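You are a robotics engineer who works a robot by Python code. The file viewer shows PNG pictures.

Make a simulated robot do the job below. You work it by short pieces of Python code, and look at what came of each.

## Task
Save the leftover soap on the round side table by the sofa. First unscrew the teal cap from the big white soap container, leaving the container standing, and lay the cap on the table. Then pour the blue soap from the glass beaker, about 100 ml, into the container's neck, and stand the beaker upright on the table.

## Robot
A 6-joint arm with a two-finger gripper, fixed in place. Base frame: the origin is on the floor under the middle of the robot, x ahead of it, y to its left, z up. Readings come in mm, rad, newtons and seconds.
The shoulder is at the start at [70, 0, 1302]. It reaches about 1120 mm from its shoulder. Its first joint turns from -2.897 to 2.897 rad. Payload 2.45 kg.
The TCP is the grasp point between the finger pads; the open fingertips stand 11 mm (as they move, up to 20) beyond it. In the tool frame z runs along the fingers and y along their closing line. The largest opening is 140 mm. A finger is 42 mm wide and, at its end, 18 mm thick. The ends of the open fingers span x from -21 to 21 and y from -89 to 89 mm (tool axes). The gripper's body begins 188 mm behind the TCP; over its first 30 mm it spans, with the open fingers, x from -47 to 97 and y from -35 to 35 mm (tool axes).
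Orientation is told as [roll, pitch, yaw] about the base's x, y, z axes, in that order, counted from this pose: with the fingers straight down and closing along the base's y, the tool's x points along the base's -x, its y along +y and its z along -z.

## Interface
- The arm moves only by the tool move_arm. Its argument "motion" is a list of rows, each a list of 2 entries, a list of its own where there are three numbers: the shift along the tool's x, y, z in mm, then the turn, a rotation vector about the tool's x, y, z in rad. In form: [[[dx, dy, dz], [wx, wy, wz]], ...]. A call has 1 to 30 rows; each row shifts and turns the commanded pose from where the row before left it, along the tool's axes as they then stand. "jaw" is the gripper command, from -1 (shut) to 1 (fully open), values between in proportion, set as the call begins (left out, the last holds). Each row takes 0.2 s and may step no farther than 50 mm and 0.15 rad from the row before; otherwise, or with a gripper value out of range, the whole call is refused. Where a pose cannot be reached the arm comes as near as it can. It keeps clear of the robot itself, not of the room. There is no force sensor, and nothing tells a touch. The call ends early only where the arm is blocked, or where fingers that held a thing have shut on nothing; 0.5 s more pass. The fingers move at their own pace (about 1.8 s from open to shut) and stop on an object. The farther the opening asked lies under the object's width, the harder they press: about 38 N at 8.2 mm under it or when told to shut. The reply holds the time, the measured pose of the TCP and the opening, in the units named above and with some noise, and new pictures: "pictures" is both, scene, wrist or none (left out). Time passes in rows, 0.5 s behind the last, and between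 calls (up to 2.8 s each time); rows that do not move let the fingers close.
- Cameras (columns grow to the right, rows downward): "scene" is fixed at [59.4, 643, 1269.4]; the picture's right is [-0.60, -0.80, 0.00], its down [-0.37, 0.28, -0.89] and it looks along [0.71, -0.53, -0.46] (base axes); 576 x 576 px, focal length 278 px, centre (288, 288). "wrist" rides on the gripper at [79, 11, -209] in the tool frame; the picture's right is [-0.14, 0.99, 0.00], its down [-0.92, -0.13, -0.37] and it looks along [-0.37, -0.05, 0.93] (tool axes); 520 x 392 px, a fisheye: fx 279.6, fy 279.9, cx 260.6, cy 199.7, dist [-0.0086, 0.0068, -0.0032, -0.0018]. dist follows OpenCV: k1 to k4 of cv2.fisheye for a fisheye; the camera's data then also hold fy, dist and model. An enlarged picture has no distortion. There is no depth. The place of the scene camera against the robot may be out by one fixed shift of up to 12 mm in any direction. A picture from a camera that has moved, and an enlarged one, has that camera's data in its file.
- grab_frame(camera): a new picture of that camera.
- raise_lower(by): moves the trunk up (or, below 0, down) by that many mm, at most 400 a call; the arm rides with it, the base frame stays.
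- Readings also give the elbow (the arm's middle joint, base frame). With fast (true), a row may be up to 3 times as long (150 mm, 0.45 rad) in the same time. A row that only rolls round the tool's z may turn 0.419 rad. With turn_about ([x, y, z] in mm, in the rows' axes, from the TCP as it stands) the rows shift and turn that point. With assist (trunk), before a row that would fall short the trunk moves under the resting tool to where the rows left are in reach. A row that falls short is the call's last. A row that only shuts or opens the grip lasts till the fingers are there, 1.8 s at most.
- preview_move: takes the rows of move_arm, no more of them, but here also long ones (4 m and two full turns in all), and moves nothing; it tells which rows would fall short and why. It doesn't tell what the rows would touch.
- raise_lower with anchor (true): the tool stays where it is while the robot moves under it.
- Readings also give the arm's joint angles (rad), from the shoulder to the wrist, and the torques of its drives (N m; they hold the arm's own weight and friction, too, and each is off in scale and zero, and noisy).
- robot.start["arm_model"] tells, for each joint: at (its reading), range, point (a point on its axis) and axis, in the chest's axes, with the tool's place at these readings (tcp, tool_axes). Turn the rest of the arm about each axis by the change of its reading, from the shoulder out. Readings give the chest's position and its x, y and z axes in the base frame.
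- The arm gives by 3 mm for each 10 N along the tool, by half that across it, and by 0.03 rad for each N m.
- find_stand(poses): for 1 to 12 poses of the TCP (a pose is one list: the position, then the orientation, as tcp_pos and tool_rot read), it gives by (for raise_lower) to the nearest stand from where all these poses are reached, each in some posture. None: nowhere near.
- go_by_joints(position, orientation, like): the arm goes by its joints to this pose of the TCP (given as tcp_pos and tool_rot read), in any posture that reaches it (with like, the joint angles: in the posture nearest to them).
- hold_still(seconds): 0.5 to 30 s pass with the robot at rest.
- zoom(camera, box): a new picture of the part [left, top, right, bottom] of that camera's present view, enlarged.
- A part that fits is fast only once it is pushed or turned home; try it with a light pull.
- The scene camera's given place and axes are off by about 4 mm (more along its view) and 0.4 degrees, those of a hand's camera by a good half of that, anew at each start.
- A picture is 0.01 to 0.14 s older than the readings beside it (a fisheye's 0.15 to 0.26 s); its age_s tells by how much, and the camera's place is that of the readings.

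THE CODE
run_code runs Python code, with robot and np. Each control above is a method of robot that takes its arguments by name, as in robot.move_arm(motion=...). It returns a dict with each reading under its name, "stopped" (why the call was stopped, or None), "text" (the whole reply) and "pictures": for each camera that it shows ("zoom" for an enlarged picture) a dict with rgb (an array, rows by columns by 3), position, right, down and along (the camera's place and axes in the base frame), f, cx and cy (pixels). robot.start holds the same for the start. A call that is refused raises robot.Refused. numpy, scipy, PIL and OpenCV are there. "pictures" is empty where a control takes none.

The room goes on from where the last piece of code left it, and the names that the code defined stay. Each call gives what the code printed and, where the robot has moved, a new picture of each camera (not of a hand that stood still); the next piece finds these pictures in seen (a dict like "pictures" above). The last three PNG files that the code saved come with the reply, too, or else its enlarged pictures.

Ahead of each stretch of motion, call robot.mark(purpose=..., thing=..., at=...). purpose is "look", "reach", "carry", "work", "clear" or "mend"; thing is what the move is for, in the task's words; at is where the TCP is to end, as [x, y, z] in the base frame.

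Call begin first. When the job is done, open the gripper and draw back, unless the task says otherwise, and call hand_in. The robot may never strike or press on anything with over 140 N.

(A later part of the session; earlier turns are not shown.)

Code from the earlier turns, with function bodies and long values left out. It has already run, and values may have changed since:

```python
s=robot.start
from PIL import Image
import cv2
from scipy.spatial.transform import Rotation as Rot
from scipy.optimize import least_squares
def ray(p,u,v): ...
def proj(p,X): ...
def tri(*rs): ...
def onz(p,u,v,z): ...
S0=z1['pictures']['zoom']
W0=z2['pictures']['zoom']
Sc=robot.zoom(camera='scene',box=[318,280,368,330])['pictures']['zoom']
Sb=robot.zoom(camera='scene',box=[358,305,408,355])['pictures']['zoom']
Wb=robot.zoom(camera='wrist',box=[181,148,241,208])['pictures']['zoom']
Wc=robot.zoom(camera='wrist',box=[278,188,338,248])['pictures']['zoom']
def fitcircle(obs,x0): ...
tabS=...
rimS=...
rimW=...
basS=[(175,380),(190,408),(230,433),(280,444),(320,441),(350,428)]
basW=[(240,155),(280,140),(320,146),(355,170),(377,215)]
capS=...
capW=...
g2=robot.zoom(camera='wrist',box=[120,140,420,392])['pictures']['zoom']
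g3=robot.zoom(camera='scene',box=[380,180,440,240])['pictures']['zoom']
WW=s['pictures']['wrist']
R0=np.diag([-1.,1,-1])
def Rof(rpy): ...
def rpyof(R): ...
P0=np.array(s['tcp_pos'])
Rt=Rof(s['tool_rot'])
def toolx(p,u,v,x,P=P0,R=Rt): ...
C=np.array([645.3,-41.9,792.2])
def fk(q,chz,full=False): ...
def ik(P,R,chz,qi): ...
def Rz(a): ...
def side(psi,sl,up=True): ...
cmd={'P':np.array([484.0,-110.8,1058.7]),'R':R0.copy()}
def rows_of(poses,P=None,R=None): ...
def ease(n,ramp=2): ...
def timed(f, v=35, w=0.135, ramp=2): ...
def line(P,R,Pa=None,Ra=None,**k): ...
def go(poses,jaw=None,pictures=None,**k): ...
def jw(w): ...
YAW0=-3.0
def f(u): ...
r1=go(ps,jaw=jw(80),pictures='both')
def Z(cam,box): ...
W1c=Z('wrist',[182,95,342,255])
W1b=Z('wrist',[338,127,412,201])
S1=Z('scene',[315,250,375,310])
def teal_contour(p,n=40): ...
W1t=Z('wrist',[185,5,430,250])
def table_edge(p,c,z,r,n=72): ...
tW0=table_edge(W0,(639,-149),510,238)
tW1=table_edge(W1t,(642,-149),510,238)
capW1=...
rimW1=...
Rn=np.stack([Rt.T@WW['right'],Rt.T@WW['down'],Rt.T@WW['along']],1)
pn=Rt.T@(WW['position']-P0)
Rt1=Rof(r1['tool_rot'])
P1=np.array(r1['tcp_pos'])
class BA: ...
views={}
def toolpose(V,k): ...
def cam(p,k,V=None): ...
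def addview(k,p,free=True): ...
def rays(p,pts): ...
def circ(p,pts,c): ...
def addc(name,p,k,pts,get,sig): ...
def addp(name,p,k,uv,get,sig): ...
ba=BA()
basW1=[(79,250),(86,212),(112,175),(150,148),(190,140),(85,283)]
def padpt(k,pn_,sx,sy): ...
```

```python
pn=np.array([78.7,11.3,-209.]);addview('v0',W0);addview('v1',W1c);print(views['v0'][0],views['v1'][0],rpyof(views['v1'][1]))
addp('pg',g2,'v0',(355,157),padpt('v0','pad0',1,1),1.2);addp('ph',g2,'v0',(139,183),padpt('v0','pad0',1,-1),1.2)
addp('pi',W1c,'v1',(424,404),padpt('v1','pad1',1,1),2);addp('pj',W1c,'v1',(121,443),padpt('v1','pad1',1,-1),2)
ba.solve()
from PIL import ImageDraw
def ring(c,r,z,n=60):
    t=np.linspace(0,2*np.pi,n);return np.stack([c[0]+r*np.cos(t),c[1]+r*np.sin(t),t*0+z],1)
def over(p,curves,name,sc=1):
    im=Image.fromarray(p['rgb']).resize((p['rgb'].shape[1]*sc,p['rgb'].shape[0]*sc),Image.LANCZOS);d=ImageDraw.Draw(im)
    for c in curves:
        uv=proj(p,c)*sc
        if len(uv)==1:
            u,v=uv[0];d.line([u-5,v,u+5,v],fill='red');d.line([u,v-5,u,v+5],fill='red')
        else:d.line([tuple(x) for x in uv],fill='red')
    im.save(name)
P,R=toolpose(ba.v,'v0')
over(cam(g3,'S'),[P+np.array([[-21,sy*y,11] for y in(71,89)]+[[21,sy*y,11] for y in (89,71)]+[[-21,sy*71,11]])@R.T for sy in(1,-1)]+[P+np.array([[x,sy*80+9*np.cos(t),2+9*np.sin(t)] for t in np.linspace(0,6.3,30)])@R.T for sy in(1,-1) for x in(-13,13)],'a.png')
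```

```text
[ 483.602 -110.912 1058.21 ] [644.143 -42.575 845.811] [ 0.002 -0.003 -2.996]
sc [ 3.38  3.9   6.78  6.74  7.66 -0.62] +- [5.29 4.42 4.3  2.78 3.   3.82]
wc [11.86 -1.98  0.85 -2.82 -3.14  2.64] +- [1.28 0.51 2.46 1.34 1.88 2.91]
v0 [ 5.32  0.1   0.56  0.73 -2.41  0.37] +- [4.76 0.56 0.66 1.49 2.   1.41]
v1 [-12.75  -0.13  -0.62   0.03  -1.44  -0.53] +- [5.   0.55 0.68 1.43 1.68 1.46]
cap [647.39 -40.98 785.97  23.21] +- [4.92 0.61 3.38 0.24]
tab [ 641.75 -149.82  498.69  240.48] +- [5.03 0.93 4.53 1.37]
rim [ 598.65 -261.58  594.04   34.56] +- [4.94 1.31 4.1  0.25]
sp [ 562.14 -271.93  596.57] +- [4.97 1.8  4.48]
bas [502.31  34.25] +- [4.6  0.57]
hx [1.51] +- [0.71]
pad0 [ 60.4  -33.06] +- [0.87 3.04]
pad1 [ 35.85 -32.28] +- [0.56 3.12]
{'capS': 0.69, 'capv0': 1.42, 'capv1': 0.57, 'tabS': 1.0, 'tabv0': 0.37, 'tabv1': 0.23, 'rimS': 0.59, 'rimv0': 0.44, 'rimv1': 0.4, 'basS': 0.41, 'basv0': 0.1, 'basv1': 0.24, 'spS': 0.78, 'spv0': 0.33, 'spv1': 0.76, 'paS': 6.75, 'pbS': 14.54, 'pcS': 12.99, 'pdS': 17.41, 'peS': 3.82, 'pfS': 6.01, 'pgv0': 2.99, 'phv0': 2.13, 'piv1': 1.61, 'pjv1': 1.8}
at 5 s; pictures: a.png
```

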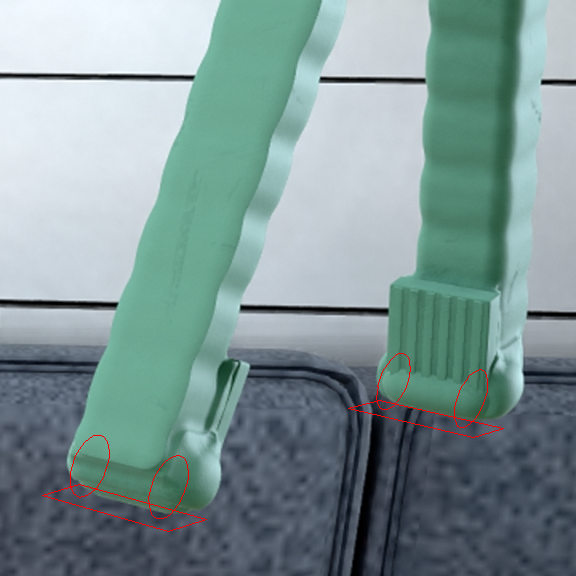

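```python
ba.f=ba.f[:-4];ba.v['wc'][:]=0;ba.v['sc'][:]=0;ba.v['v0'][:]=0;ba.v['v1'][:]=0;ba.v['hx'][:]=16
def addview(k,p,r=None):
    M=np.stack([p['right'],p['down'],p['along']],1)@np.linalg.inv(Rn);R=Rot.from_matrix(M).as_matrix();P=p['position']-R@pn
    if r is not None:
        P=(P+np.array(r['tcp_pos']))/2;R=Rot.from_matrix([R,Rof(r['tool_rot'])]).mean().as_matrix()
    views[k]=(P,R);ba.var(k,np.zeros(6),[.6,.6,.6,1.5,1.5,1.5])
addview('v0',W0,s);addview('v1',W1c,r1)
addp('pg',g2,'v0',(355,157),padpt('v0','pad0',-1,1),1.2);addp('ph',g2,'v0',(139,183),padpt('v0','pad0',-1,-1),1.2)
addp('pi',W1c,'v1',(424,404),padpt('v1','pad1',-1,1),2);addp('pj',W1c,'v1',(121,443),padpt('v1','pad1',-1,-1),2)
ba.solve()
P,R=toolpose(ba.v,'v0')
over(cam(g3,'S'),[P+np.array([[x,sy*80+9*np.cos(t),2+9*np.sin(t)] for t in np.linspace(0,6.3,30)])@R.T for sy in(1,-1) for x in(-16,0,16)],'a.png')
for i in range(3): print(robot.grab_frame(camera='wrist')['pictures']['wrist']['position'])
```

```text
sc [ 4.62 -0.26 -1.12  7.21 -2.52 -2.16] +- [3.09 3.45 3.64 2.18 2.11 3.43]
wc [-0.83 -1.91 -0.13 -1.94  1.21 -0.97] +- [0.88 0.47 2.38 1.24 1.42 2.48]
v0 [ 0.15  0.14  0.26  0.29 -0.01  0.29] +- [0.55 0.54 0.58 1.43 1.4  1.38]
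v1 [-0.18 -0.14 -0.25  0.02 -0.46  0.11] +- [0.56 0.54 0.58 1.4  1.45 1.42]
cap [649.8  -41.35 786.89  23.18] +- [0.63 0.58 2.92 0.2 ]
tab [ 644.8  -149.34  500.67  239.71] +- [0.83 0.85 3.67 1.  ]
rim [ 602.43 -261.29  595.13   34.44] +- [0.79 1.07 3.41 0.21]
sp [ 566.03 -271.73  597.49] +- [1.13 1.59 3.82]
bas [504.14  34.35] +- [3.76 0.55]
hx [15.65] +- [0.4]
pad0 [ 62.61 -29.19] +- [0.66 2.69]
pad1 [ 37.55 -24.89] +- [0.44 2.73]
{'capS': 0.4, 'capv0': 0.52, 'capv1': 0.23, 'tabS': 0.57, 'tabv0': 0.14, 'tabv1': 0.15, 'rimS': 0.68, 'rimv0': 0.28, 'rimv1': 0.33, 'basS': 0.28, 'basv0': 0.17, 'basv1': 0.18, 'spS': 0.57, 'spv0': 0.13, 'spv1': 0.57, 'paS': 0.21, 'pbS': 1.13, 'pcS': 0.46, 'pdS': 0.44, 'peS': 0.59, 'pfS': 0.11, 'pgv0': 0.1, 'phv0': 0.33, 'piv1': 0.21, 'pjv1': 0.45}
[ 724.2  -41.8 1054.6]
[ 724.2  -41.8 1054.6]
[ 724.2  -41.8 1054.6]
at 5 s; pictures: a.png
```

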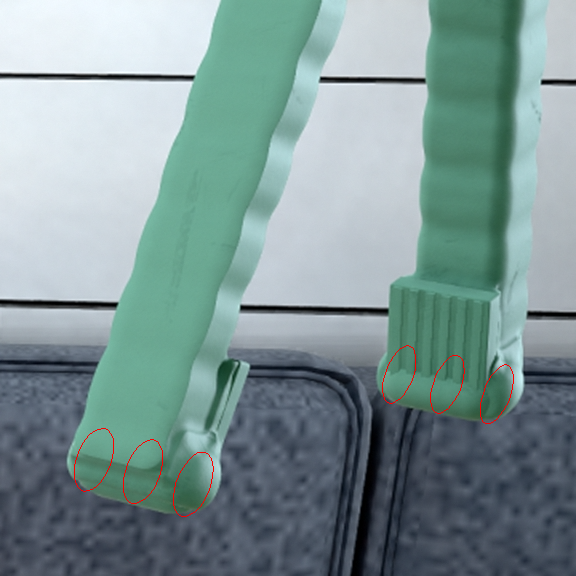

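```python
robot.mark(purpose='reach',thing='teal cap',at=[649.7,-41.5,783.5])
r2=go(line([649.7,-41.5,783.5],cmd['R'],v=22,ramp=1),pictures='wrist')
W2c=Z('wrist',[182,130,342,290])
r3=go([(cmd['P'],cmd['R'])],jaw=-1,pictures='both')
W3c=Z('wrist',[182,130,342,290]);S3=Z('scene',[318,270,368,320])
```

```text
t: 6.1
tcp_pos: [650.9, -41.1, 783.1]
tool_rot: [-0.001, -0.004, -3.004]
grip_width: 80.2
joint angles: [0.072, 1.14, 0.0, 1.595, -0.002, 0.412, 2.936]
joint torques: [0.28, -29.63, -1.63, -7.48, -0.18, -0.02, 0.09]
elbow: [463.0, -27.5, 1437.6]
joints allow a turn about the tool's z of: [0.0, -5.934]
trunk travel left (down, up): [-112.0, 118.0]
chest position: [40.3, 0.5, 1301.3]
chest axes: [[1.0, 0.0, -0.0001], [0.0, 1.0, 0.0], [0.0001, 0.0, 1.0]]
err [ 1.2  0.4 -0.4] [ 0.     0.004 -0.004] stopped None
t: 7.8
tcp_pos: [648.3, -40.2, 783.3]
tool_rot: [-0.001, -0.004, -3.004]
grip_width: 47.5
joint angles: [0.072, 1.138, 0.0, 1.597, -0.002, 0.412, 2.934]
joint torques: [0.16, -28.99, -1.52, -7.65, -0.12, 0.04, 0.04]
elbow: [462.4, -27.8, 1437.7]
joints allow a turn about the tool's z of: [0.0, -5.934]
trunk travel left (down, up): [-112.0, 118.0]
chest position: [40.2, 0.5, 1301.4]
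chest axes: [[1.0, 0.0, 0.0], [0.0, 1.0, 0.0], [0.0, 0.0, 1.0]]
err [-1.4  1.3 -0.2] [ 0.     0.004 -0.004] stopped None
at 8 s; pictures: scene, wrist, 025_zoom.png, 027_zoom.png, 028_zoom.png
```

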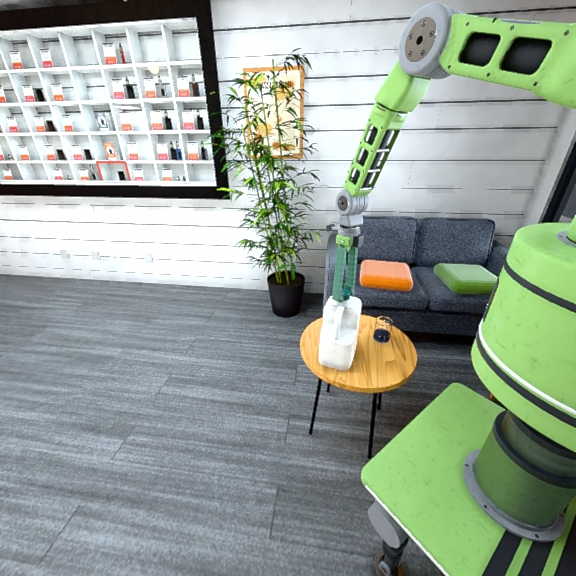

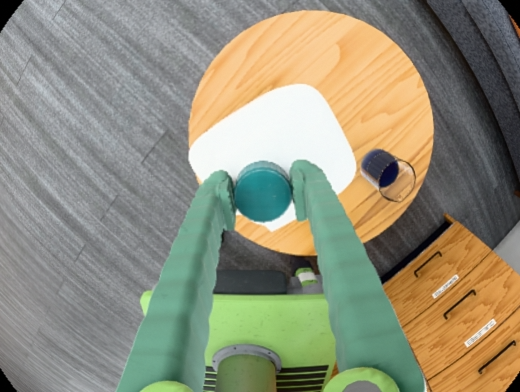

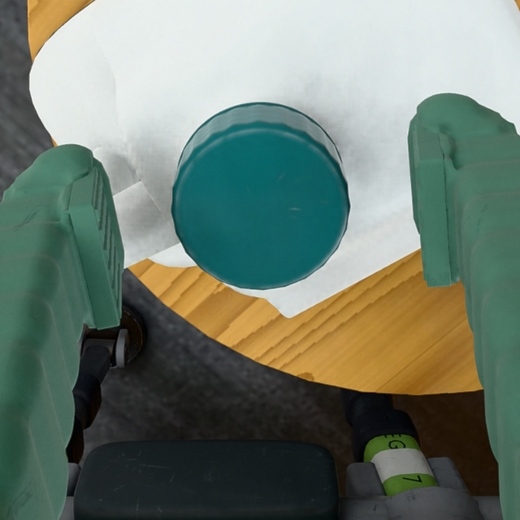

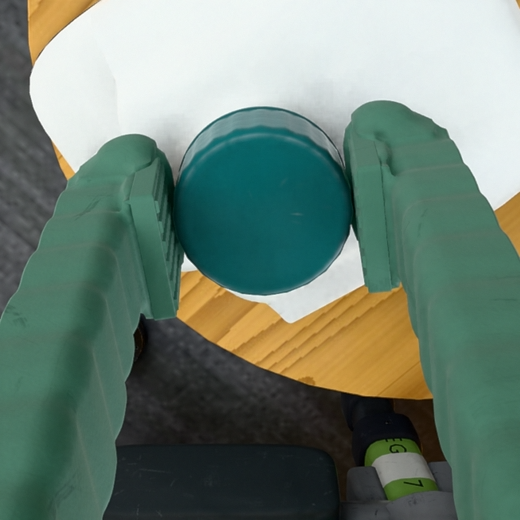

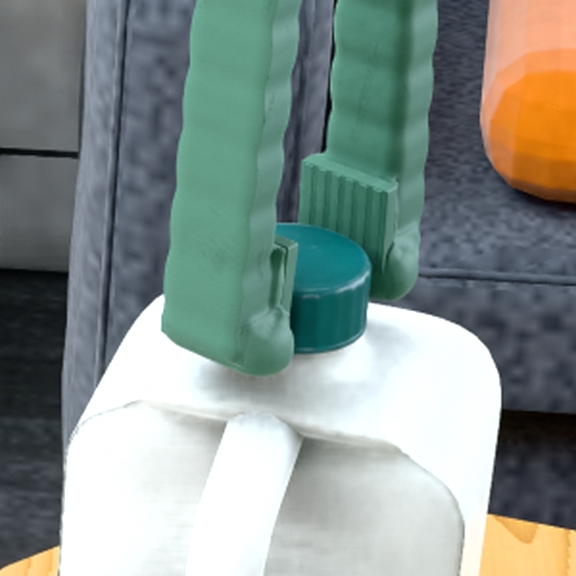

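```python
Sj3=Z('scene',[298,285,388,375])
robot.mark(purpose='work',thing='teal cap',at=[649.7,-41.5,785])
yaw=YAW0;Pc=cmd['P'].copy()
r4=go([(Pc,Rz(YAW0+a)@R0) for a in (0.04,0.10,0.18,0.26)],pictures='both');yaw=YAW0+0.26
W4c=Z('wrist',[182,130,342,290]);Sj4=Z('scene',[298,285,388,375])
Image.fromarray(np.hstack([Sj3['rgb'],Sj4['rgb']])).save('a.png');Image.fromarray(np.hstack([W3c['rgb'],W4c['rgb']])).save('b.png')
```

```text
t: 8.8
tcp_pos: [649.3, -41.9, 783.3]
tool_rot: [-0.002, -0.006, -2.748]
grip_width: 47.5
joint angles: [0.072, 1.136, 0.0, 1.599, -0.003, 0.41, 2.681]
joint torques: [-0.35, -29.12, -1.7, -7.54, -0.41, 0.02, -0.07]
elbow: [462.4, -27.8, 1437.7]
joints allow a turn about the tool's z of: [0.349, -5.585]
trunk travel left (down, up): [-112.0, 118.0]
chest position: [40.1, 0.5, 1301.4]
chest axes: [[1.0, 0.0, 0.0001], [0.0, 1.0, 0.0], [-0.0001, 0.0, 1.0]]
err [-0.4 -0.4 -0.2] [-0.     0.006 -0.008] stopped None
at 9 s; pictures: scene, wrist, a.png, b.png
```

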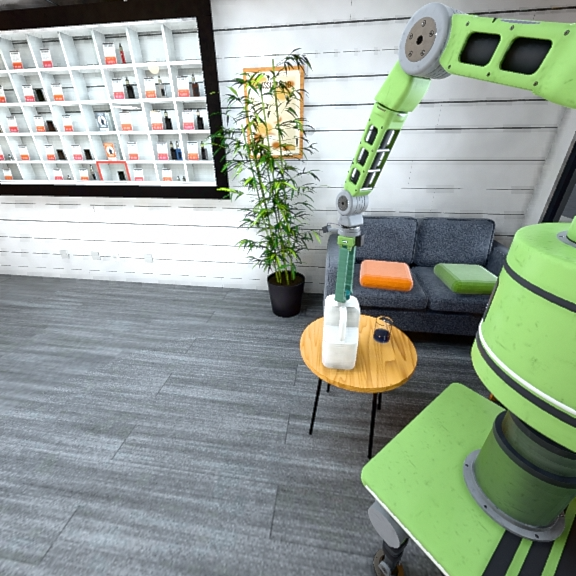

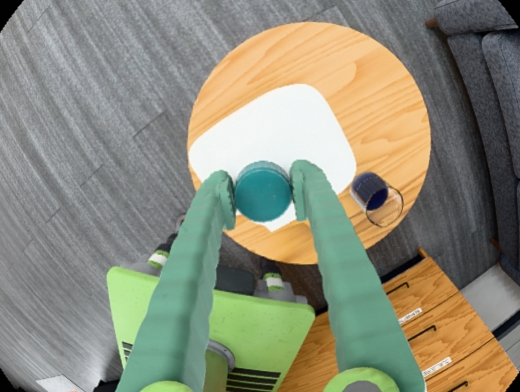

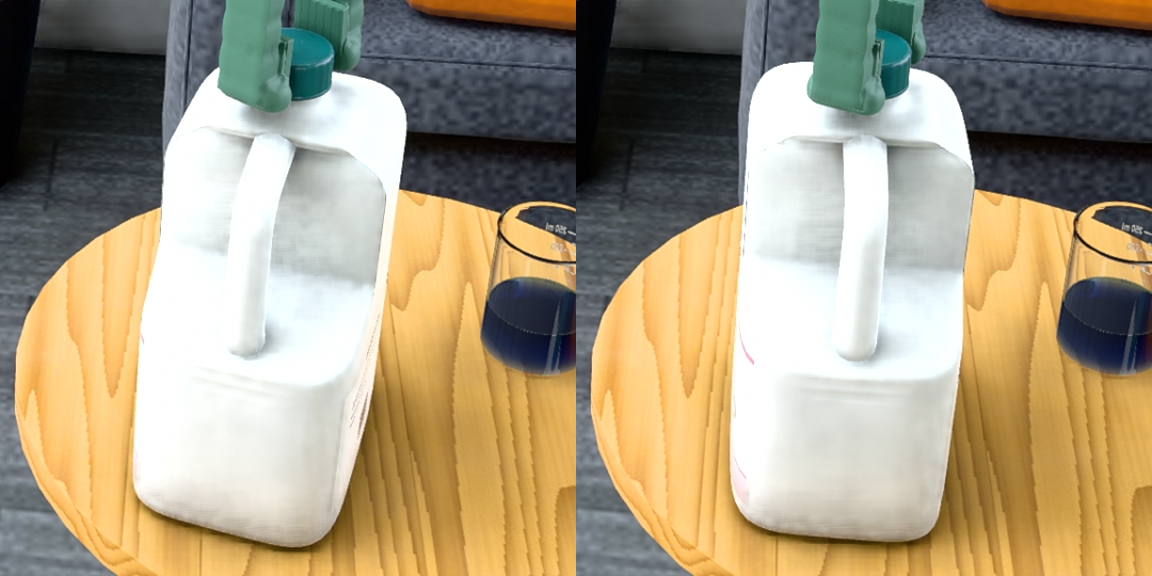

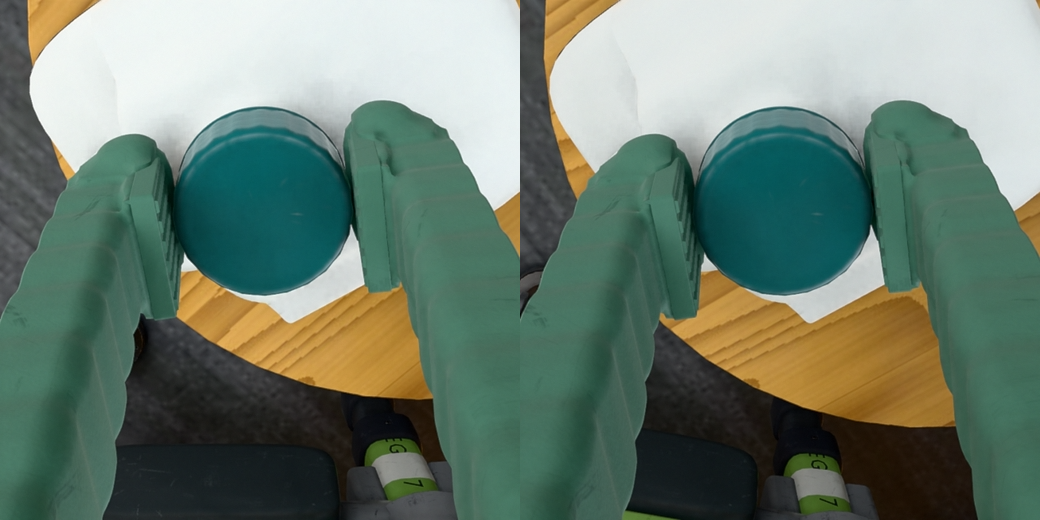

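```python
robot.mark(purpose='mend',thing='white soap container',at=Pc.tolist())
r5=go([(Pc,Rz(YAW0+a)@R0) for a in (0.19,0.08,0.0)])
robot.mark(purpose='work',thing='teal cap',at=[649.7,-41.5,783])
dn=lambda d:Pc-np.array([0,0,d])
r6=go([(dn(4),Rz(YAW0)@R0),(dn(8),Rz(YAW0)@R0),(dn(8.5),Rz(YAW0+.01)@R0)]+[(dn(8.5),Rz(YAW0+a)@R0) for a in (0.05,0.11,0.18,0.25)],pictures='both');yaw=YAW0+.25
W6c=Z('wrist',[182,130,342,290]);Sj6=Z('scene',[298,285,388,375])
Image.fromarray(np.hstack([Sj3['rgb'],Sj6['rgb']])).save('a.png');Image.fromarray(np.hstack([W3c['rgb'],W6c['rgb']])).save('b.png')
```

```text
t: 9.8
tcp_pos: [649.4, -41.8, 783.3]
tool_rot: [0.002, -0.006, -2.993]
grip_width: 47.5
joint angles: [0.072, 1.136, 0.0, 1.599, -0.002, 0.412, 2.923]
joint torques: [0.23, -28.66, -1.73, -7.71, 0.1, -0.05, 0.32]
elbow: [462.4, -27.8, 1437.7]
joints allow a turn about the tool's z of: [0.0, -5.934]
trunk travel left (down, up): [-112.0, 118.0]
chest position: [40.2, 0.5, 1301.4]
chest axes: [[1.0, 0.0, 0.0], [0.0, 1.0, 0.0], [0.0, 0.0, 1.0]]
err [-0.3 -0.3 -0.2] [-0.003  0.006  0.007] stopped None
t: 11.5
tcp_pos: [652.5, -41.4, 783.1]
tool_rot: [0.003, 0.007, -2.77]
grip_width: 47.5
joint angles: [0.072, 1.136, 0.0, 1.602, 0.005, 0.398, 2.695]
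joint torques: [-0.53, -18.27, -1.68, -3.58, -0.66, 0.15, -0.35]
elbow: [462.4, -27.8, 1437.7]
joints allow a turn about the tool's z of: [0.349, -5.585]
trunk travel left (down, up): [-112.0, 118.0]
chest position: [39.2, 0.8, 1302.1]
chest axes: [[1.0, -0.0001, 0.0009], [0.0001, 1.0, -0.0001], [-0.0009, 0.0001, 1.0]]
err [2.8 0.1 8.1] [-0.    -0.008 -0.02 ] stopped None
at 12 s; pictures: scene, wrist, a.png, b.png
```

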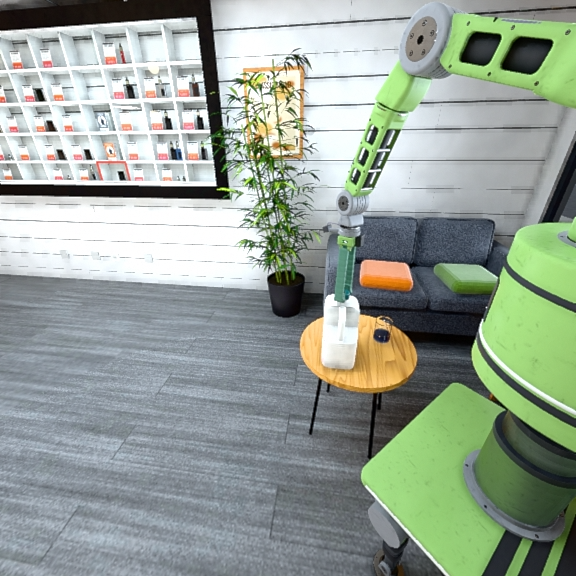

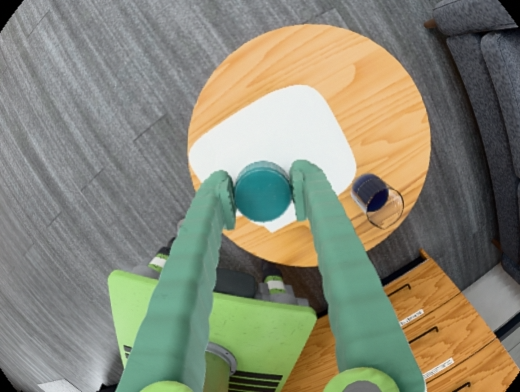

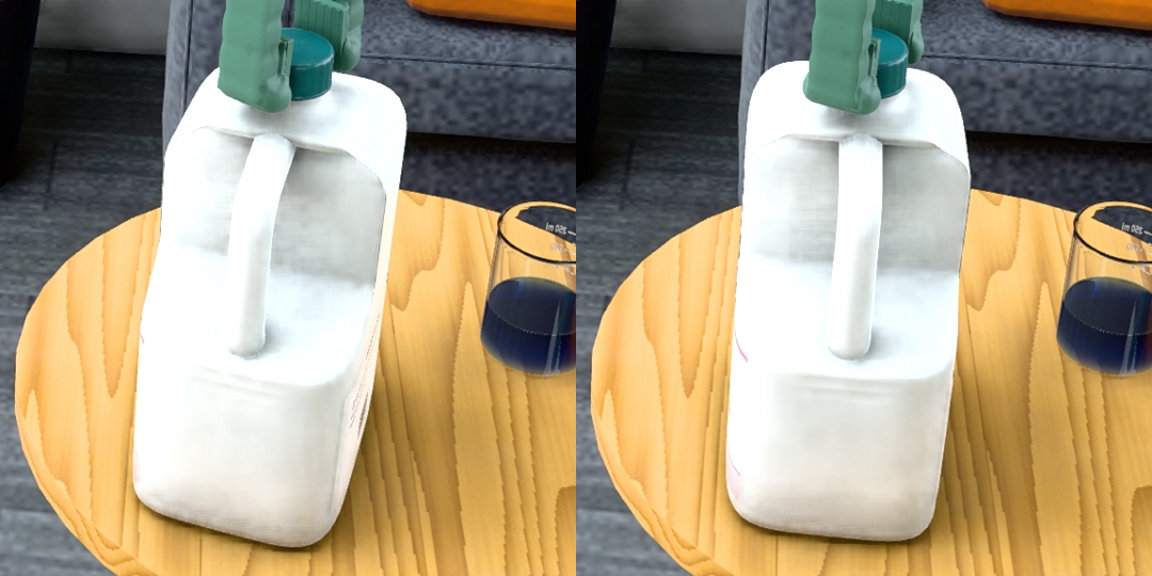

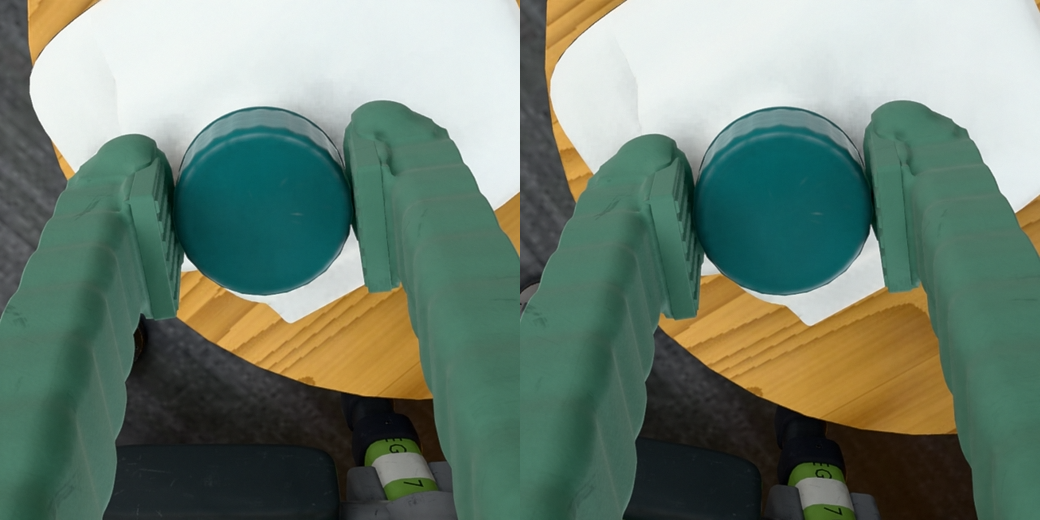

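```python
robot.mark(purpose='mend',thing='white soap container',at=Pc.tolist())
YA=-3.04
r7=go([(dn(d),Rz(y)@R0) for d,y in ((3,yaw-.03),(0.3,yaw-.11),(0.3,yaw-.22),(0.5,YA))])
robot.mark(purpose='work',thing='teal cap',at=[649.7,-41.5,783])
dn2=lambda d:Pc-np.array([0.25*d,0,d])
r8=go([(dn2(d),Rz(YA+a)@R0) for d,a in ((6,0),(12,0),(17,0.005),(18,0.02),(18,0.06),(18,0.11),(18,0.16))],pictures='both');yaw=YA+.16
W8c=Z('wrist',[182,130,342,290]);Sj8=Z('scene',[298,285,388,375])
Image.fromarray(np.hstack([Sj3['rgb'],Sj8['rgb']])).save('a.png');Image.fromarray(np.hstack([W3c['rgb'],W8c['rgb']])).save('b.png')
```

```text
t: 12.9
tcp_pos: [648.7, -41.3, 784.0]
tool_rot: [-0.001, 0.003, -3.036]
grip_width: 47.5
joint angles: [0.072, 1.133, 0.0, 1.609, 0.002, 0.396, 2.964]
joint torques: [0.02, -28.81, -1.71, -7.28, 0.21, -0.05, 0.18]
elbow: [461.7, -28.8, 1443.5]
joints allow a turn about the tool's z of: [0.0, -5.934]
trunk travel left (down, up): [-112.0, 118.0]
chest position: [39.3, 0.3, 1300.5]
chest axes: [[1.0, 0.0, 0.0], [0.0, 1.0, 0.0], [0.0, 0.0, 1.0]]
err [-1.   0.2  1. ] [ 0.001 -0.003  0.004] stopped None
t: 14.6
tcp_pos: [648.4, -41.7, 782.6]
tool_rot: [0.004, 0.011, -2.9]
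grip_width: 47.5
joint angles: [0.072, 1.136, 0.0, 1.609, -0.002, 0.386, 2.827]
joint torques: [0.48, -5.32, -1.96, 1.02, -0.74, 0.24, -0.43]
elbow: [466.3, -26.9, 1438.7]
joints allow a turn about the tool's z of: [0.175, -5.76]
trunk travel left (down, up): [-112.0, 118.0]
chest position: [38.6, 0.4, 1303.0]
chest axes: [[1.0, 0.0, 0.002], [0.0, 1.0, -0.0002], [-0.002, 0.0002, 1.0]]
err [ 3.2 -0.2 17.1] [-0.001 -0.012 -0.02 ] stopped None
at 15 s; pictures: scene, wrist, a.png, b.png
```

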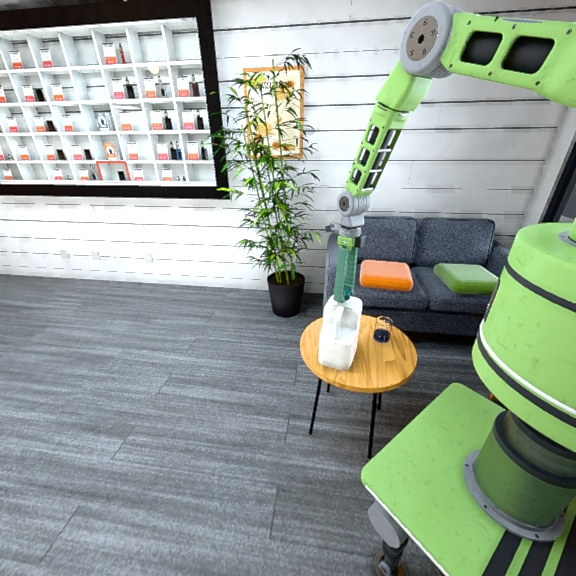

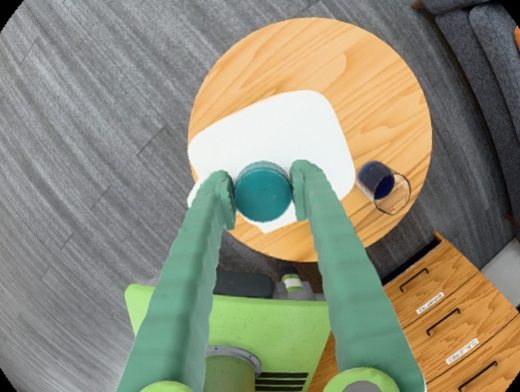

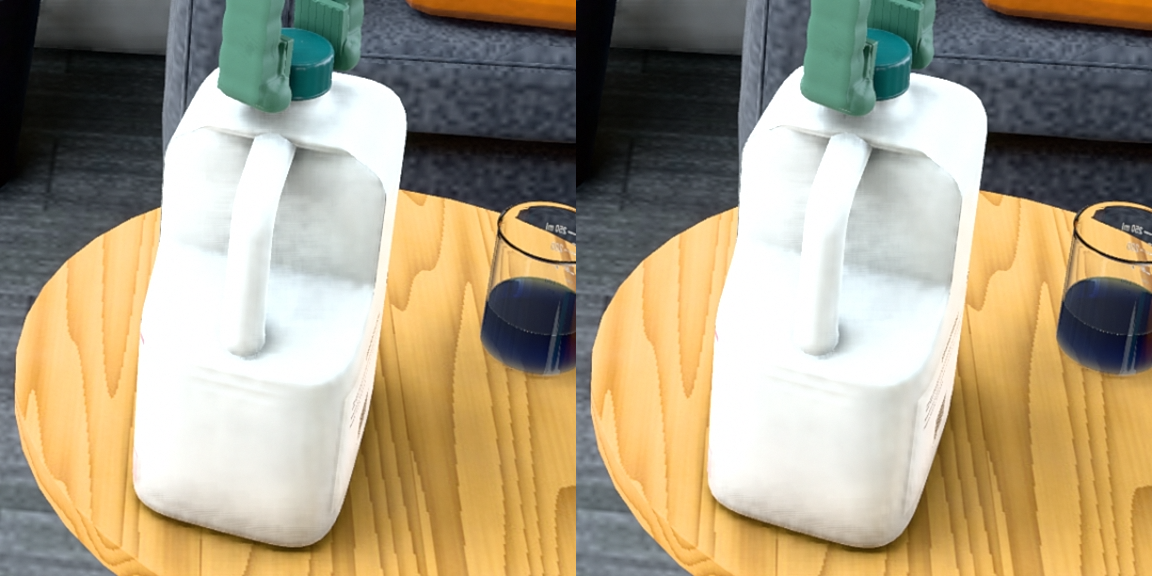

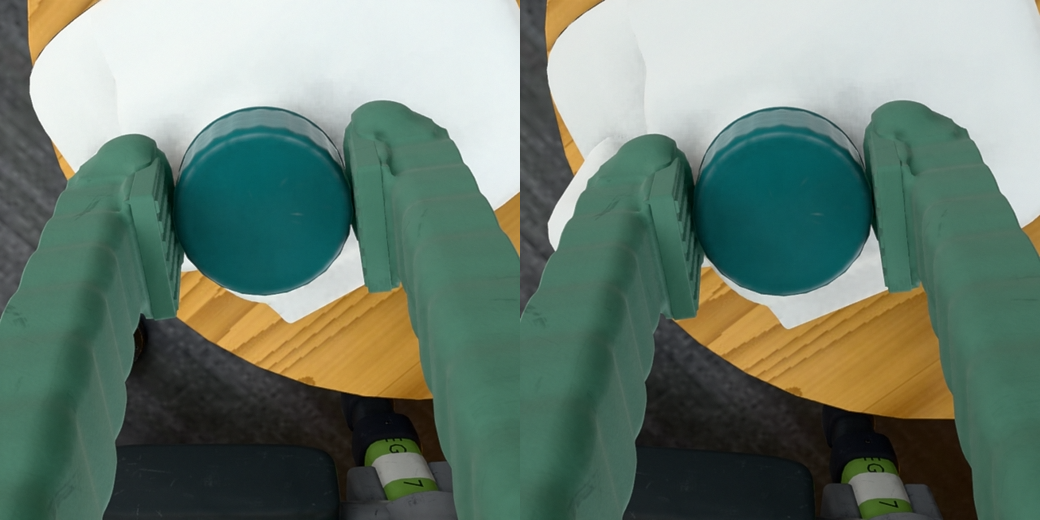

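```python
r9=go([(dn2(d),Rz(yaw+a)@R0) for d,a in ((18,.08),(18,.2),(17.5,.35),(17,.5),(16,.65),(14,.8),(11,.95),(8,1.1),(6,1.2))],pictures='both');yaw+=1.2
W9c=Z('wrist',[182,130,342,290]);Sj9=Z('scene',[298,285,388,375])
Image.fromarray(np.hstack([Sj8['rgb'],Sj9['rgb']])).save('a.png');Image.fromarray(np.hstack([W3c['rgb'],W9c['rgb']])).save('b.png')
```

```text
t: 16.7
tcp_pos: [649.3, -41.4, 783.6]
tool_rot: [0.003, -0.002, -1.687]
grip_width: 47.5
joint angles: [0.072, 1.134, 0.0, 1.607, -0.002, 0.396, 1.618]
joint torques: [1.27, -21.56, -1.59, -6.16, -0.59, -0.5, 0.01]
elbow: [462.4, -25.9, 1443.5]
joints allow a turn about the tool's z of: [1.396, -4.538]
trunk travel left (down, up): [-112.0, 118.0]
chest position: [38.4, -0.3, 1301.9]
chest axes: [[1.0, 0.0, 0.0008], [0.0, 1.0, -0.0002], [-0.0008, 0.0002, 1.0]]
err [1.1 0.1 6.1] [-0.002 -0.003 -0.007] stopped None
at 17 s; pictures: scene, wrist, a.png, b.png
```

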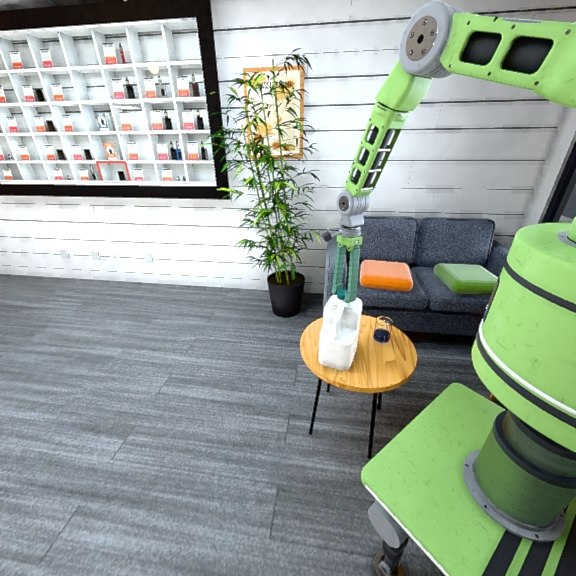

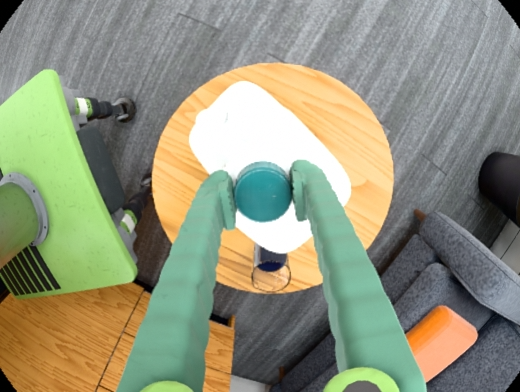

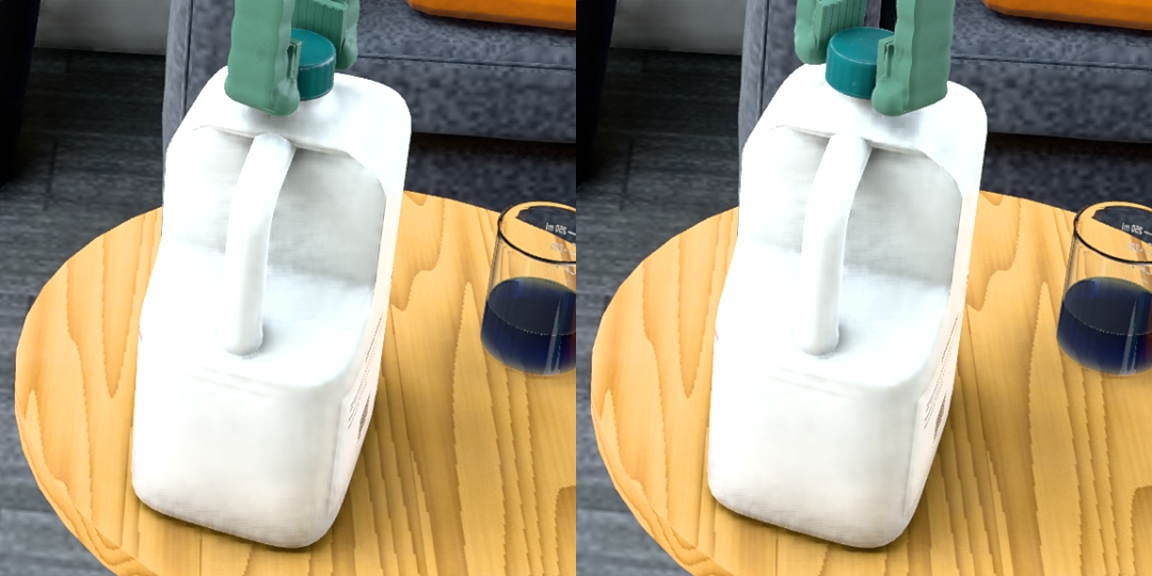

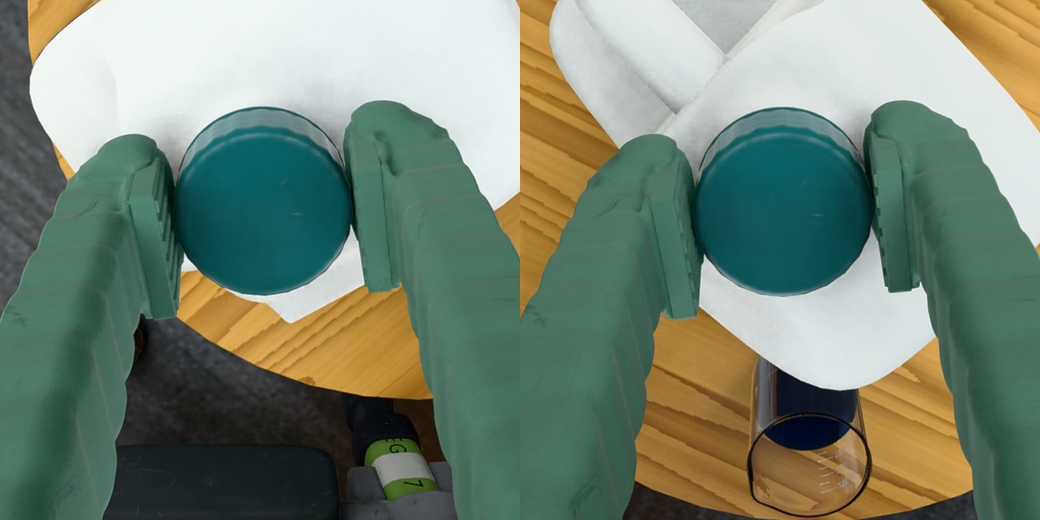

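```python
W9b=Z('wrist',[235,228,309,302]);W9t=Z('wrist',[145,50,400,305])
steps=np.r_[0.12,0.25,np.full(11,0.345),0.25,0.115];steps*=4.53/steps.sum();A=np.cumsum(steps)
ps=[]
for a in A:
    z=np.interp(a,[0,0.8,4.53],[777.5,781.5,786.0]);x=np.interp(a,[0,.8],[648.2,649.0])
    ps.append((np.array([x,-41.5,z]),Rz(yaw+a)@R0))
try:
    r10=go(ps,pictures='both');yaw+=4.53
except robot.Refused as e:
    print('refused',e)
```

```text
t: 19.9
tcp_pos: [648.7, -41.8, 786.3]
tool_rot: [0.001, -0.001, 2.85]
grip_width: 47.5
joint angles: [0.073, 1.129, 0.0, 1.609, 0.002, 0.405, -2.923]
joint torques: [-0.48, -28.11, -1.51, -7.69, -0.17, 0.2, 0.18]
elbow: [462.6, -28.8, 1441.0]
joints allow a turn about the tool's z of: [5.934, 0.0]
trunk travel left (down, up): [-112.0, 118.0]
chest position: [40.7, -0.0, 1302.1]
chest axes: [[1.0, 0.0, 0.0], [0.0, 1.0, 0.0001], [0.0, -0.0001, 1.0]]
err [-0.3 -0.3  0.3] [-0.001  0.001  0.   ] stopped None
at 20 s; pictures: scene, wrist, 049_zoom.png, 050_zoom.png
```

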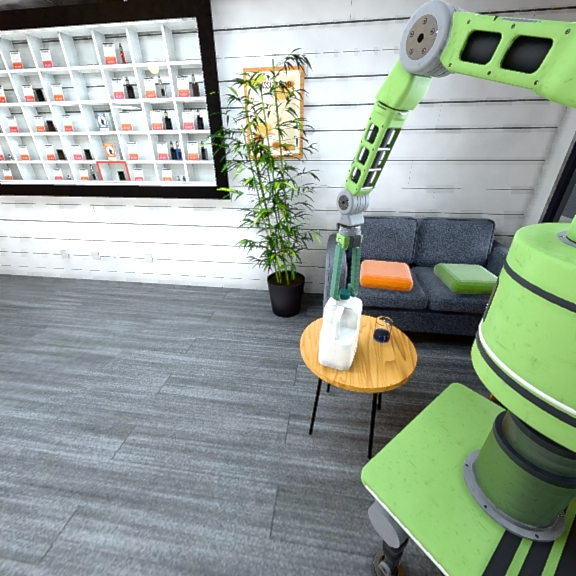

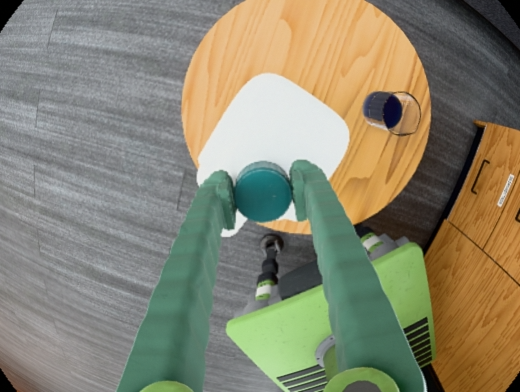

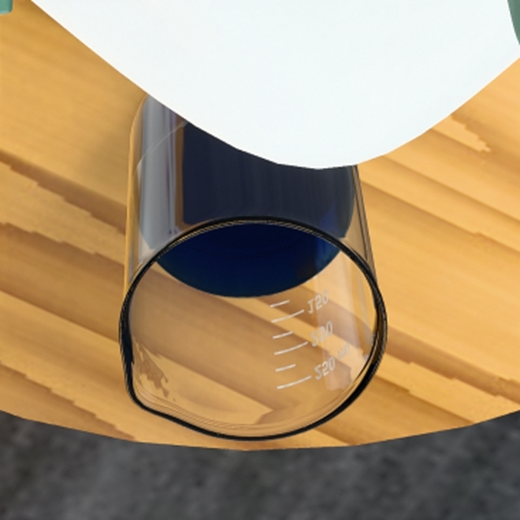

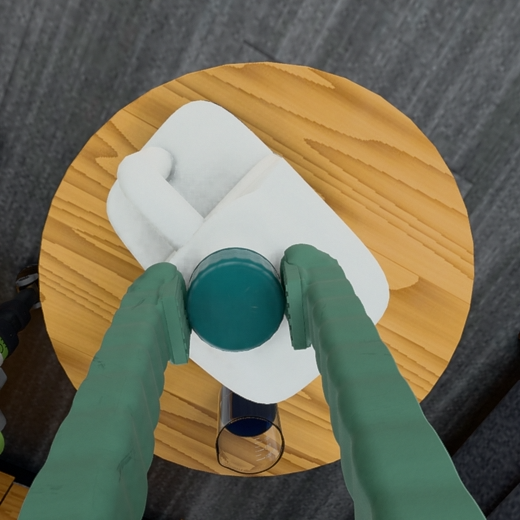

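```python
W10b=Z('wrist',[355,75,429,149]);S10=Z('scene',[318,275,368,325])
robot.mark(purpose='work',thing='teal cap',at=[649,-41.5,792])
r11=go([(cmd['P']+[0,0,d],cmd['R']) for d in (2.5,6)],pictures='both')
S11=Z('scene',[318,275,368,325])
Image.fromarray(np.hstack([S10['rgb'],S11['rgb']])).save('a.png');Image.fromarray(W10b['rgb']).save('b.png')
```

```text
t: 20.6
tcp_pos: [648.8, -42.9, 791.9]
tool_rot: [0.0, 0.001, 2.848]
grip_width: 47.5
joint angles: [0.073, 1.117, 0.0, 1.616, 0.002, 0.41, -2.922]
joint torques: [0.28, -28.63, -1.55, -7.98, -0.1, 0.1, 0.09]
elbow: [459.3, -28.2, 1449.4]
joints allow a turn about the tool's z of: [5.934, 0.0]
trunk travel left (down, up): [-112.0, 118.0]
chest position: [40.7, 0.1, 1302.2]
chest axes: [[1.0, 0.0, 0.0], [0.0, 1.0, 0.0], [0.0, 0.0, 1.0]]
err [-0.2 -1.4 -0.1] [-0.    -0.001 -0.002] stopped None
at 21 s; pictures: scene, wrist, a.png, b.png
```

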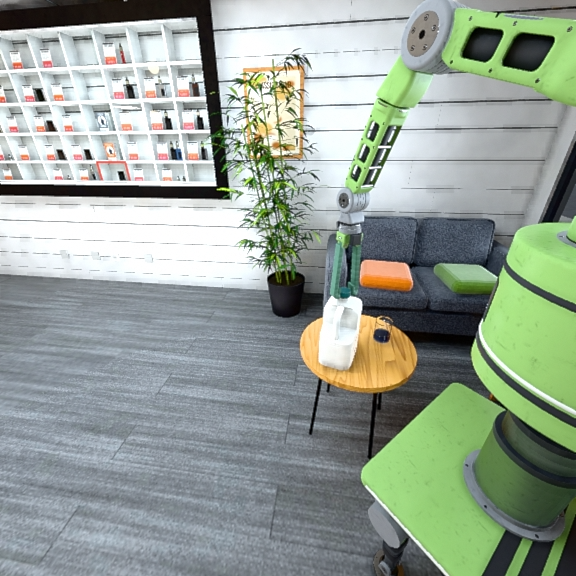

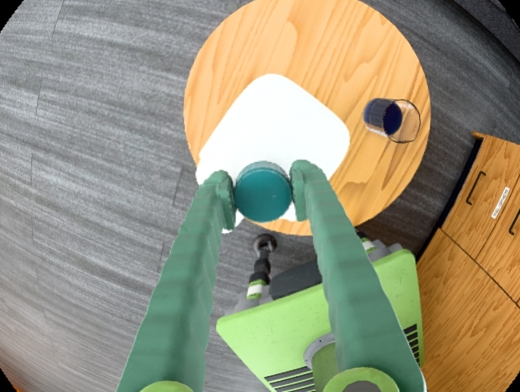

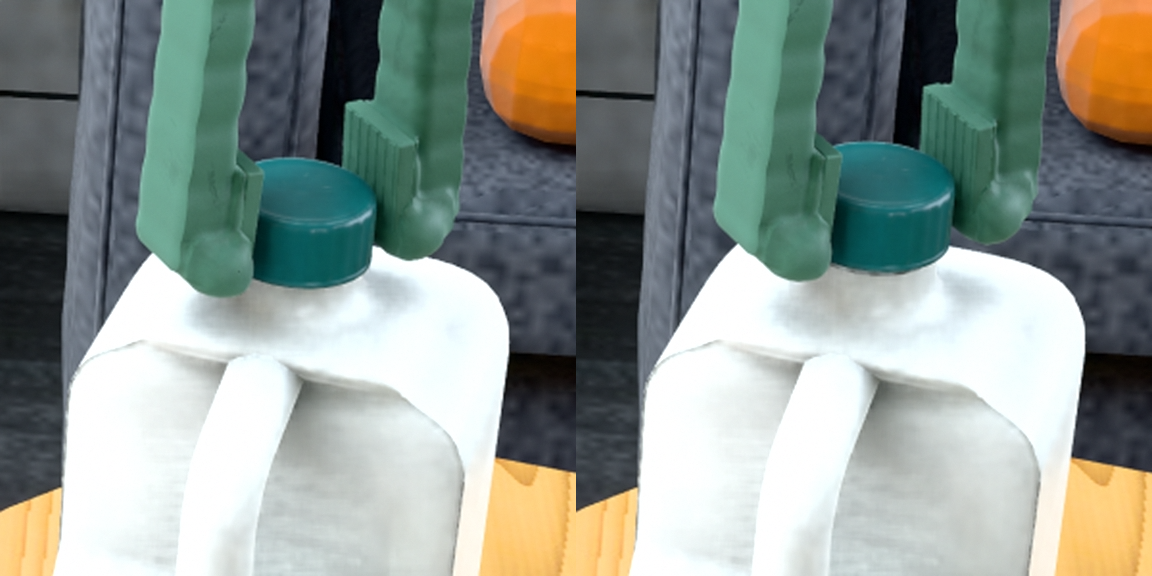

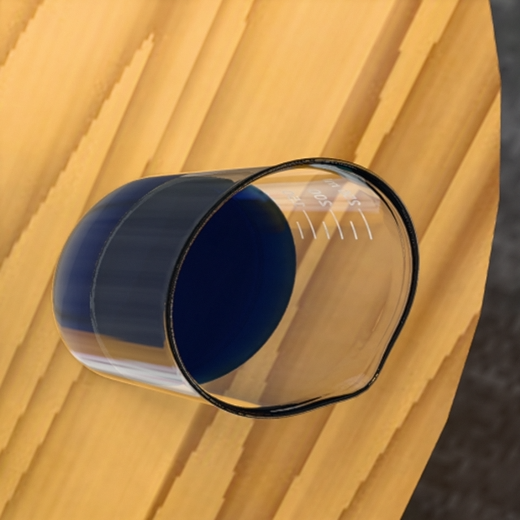

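```python
W11b=Z('wrist',[355,82,429,156]);W11t=Z('wrist',[175,0,440,265]);Sw=Z('scene',[305,160,395,250])
from scipy.ndimage import map_coordinates as mc
def rim_edge(p,c,skip=(165,228),n=48,rad=4):
    L=p['rgb'].astype(float)[...,:2].mean(2);out=[]
    for t in np.linspace(0,360,n,endpoint=False):
        if skip[0]<t<skip[1]:continue
        t=np.radians(t);rr=np.linspace(c[3]-rad,c[3]+rad,81);uv=proj(p,np.stack([c[0]+rr*np.cos(t),c[1]+rr*np.sin(t),rr*0+c[2]],1))
        v=mc(L,[uv[:,1]-.5,uv[:,0]-.5],order=1)
        if min(v[:8].mean(),v[-8:].mean())<v.min()+40:continue
        w=np.clip(v.min()+35-v,0,None);out.append((w@uv)/w.sum())
    return np.array(out)
addview('v9',W9b,r9);addview('v11',W11b,r11)
for p,pt_,k,sp in((W9b,W9t,'v9',(135,401)),(W11b,W11t,'v11',None)):
    e=rim_edge(cam(p,k),ba.v['rim']);t=table_edge(cam(pt_,k),ba.v['tab'][:2],*ba.v['tab'][2:]);print(len(e),len(t))
    addc('rim',p,k,e,lambda V:V['rim'],1.0);addc('tab',pt_,k,t,lambda V:V['tab'],2)
    if sp:addp('sp',p,k,sp,lambda V:V['sp'],4)
ba.solve()
rim=ba.v['rim'];d=ba.v['sp']-rim[:3];print('spout az',np.degrees(np.arctan2(d[1],d[0])),np.hypot(*d[:2]))
def topview(p,c,z,half=50,n=500):
    g=np.linspace(-half,half,n);X,Y=np.meshgrid(g,-g);uv=proj(p,np.stack([c[0]+X.ravel(),c[1]+Y.ravel(),np.full(n*n,z)],1))-.5
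    return cv2.remap(p['rgb'],uv[:,0].reshape(n,n).astype(np.float32),uv[:,1].reshape(n,n).astype(np.float32),cv2.INTER_CUBIC)
ims=[]
for p,k in((W1b,'v1'),(W9b,'v9'),(W11b,'v11')):
    im=topview(cam(p,k),rim,rim[2]).copy()
    for a in (185,195,205):cv2.line(im,(250,250),(int(250+240*np.cos(np.radians(a))),int(250-240*np.sin(np.radians(a)))),(255,0,0),1)
    ims.append(im)
Image.fromarray(np.hstack(ims)).save('a.png')
P=np.array(r11['tcp_pos'])
over(cam(Sw,'S'),[ring(P,r,P[2]+h) for r,h in((40,225),(40,250),(40,320))],'b.png')
```

```text
7 56
24 54
sc [ 5.81 -1.76 -1.8   6.59 -3.16 -2.14] +- [3.04 3.17 3.57 2.1  2.06 3.4 ]
wc [-0.77 -1.78 -0.27 -0.89  1.29 -0.09] +- [0.78 0.45 2.39 1.12 1.33 2.4 ]
v0 [ 0.65  0.06  0.45  0.33 -1.28  0.78] +- [0.61 0.53 0.61 1.35 1.43 1.42]
v1 [ 0.3  -0.92  0.22 -1.66 -1.17  1.04] +- [0.48 0.53 0.48 1.37 1.33 1.47]
cap [650.41 -42.   787.77  23.16] +- [0.56 0.52 2.69 0.19]
tab [ 645.7  -150.03  502.14  239.52] +- [0.66 0.63 3.17 0.84]
rim [ 603.3  -261.97  596.26   34.35] +- [0.69 0.87 2.97 0.18]
sp [ 568.02 -273.43  598.23] +- [1.1  1.53 3.36]
bas [505.49  34.36] +- [3.28 0.54]
hx [15.55] +- [0.39]
pad0 [ 62.57 -29.43] +- [0.62 2.63]
pad1 [ 37.51 -25.13] +- [0.42 2.64]
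v9 [-1.81  0.41 -0.09  0.75  1.12 -1.96] +- [0.87 0.55 0.49 1.35 1.52 1.91]
v11 [ 0.1   0.3  -0.6   0.58 -0.32  0.01] +- [0.51 0.53 0.55 1.35 1.32 1.4 ]
{'capS': 0.41, 'capv0': 0.52, 'capv1': 0.24, 'tabS': 0.59, 'tabv0': 0.16, 'tabv1': 0.13, 'rimS': 0.69, 'rimv0': 0.32, 'rimv1': 0.34, 'basS': 0.28, 'basv0': 0.18, 'basv1': 0.17, 'spS': 0.63, 'spv0': 0.74, 'spv1': 1.12, 'paS': 0.24, 'pbS': 1.14, 'pcS': 0.47, 'pdS': 0.44, 'peS': 0.54, 'pfS': 0.11, 'pgv0': 0.25, 'phv0': 0.36, 'piv1': 0.23, 'pjv1': 0.35, 'rimv9': 0.85, 'tabv9': 0.13, 'spv9': 2.77, 'rimv11': 0.44, 'tabv11': 0.18}
spout az -162.00755626588128 37.09094185458564
at 21 s; pictures: a.png, b.png
```

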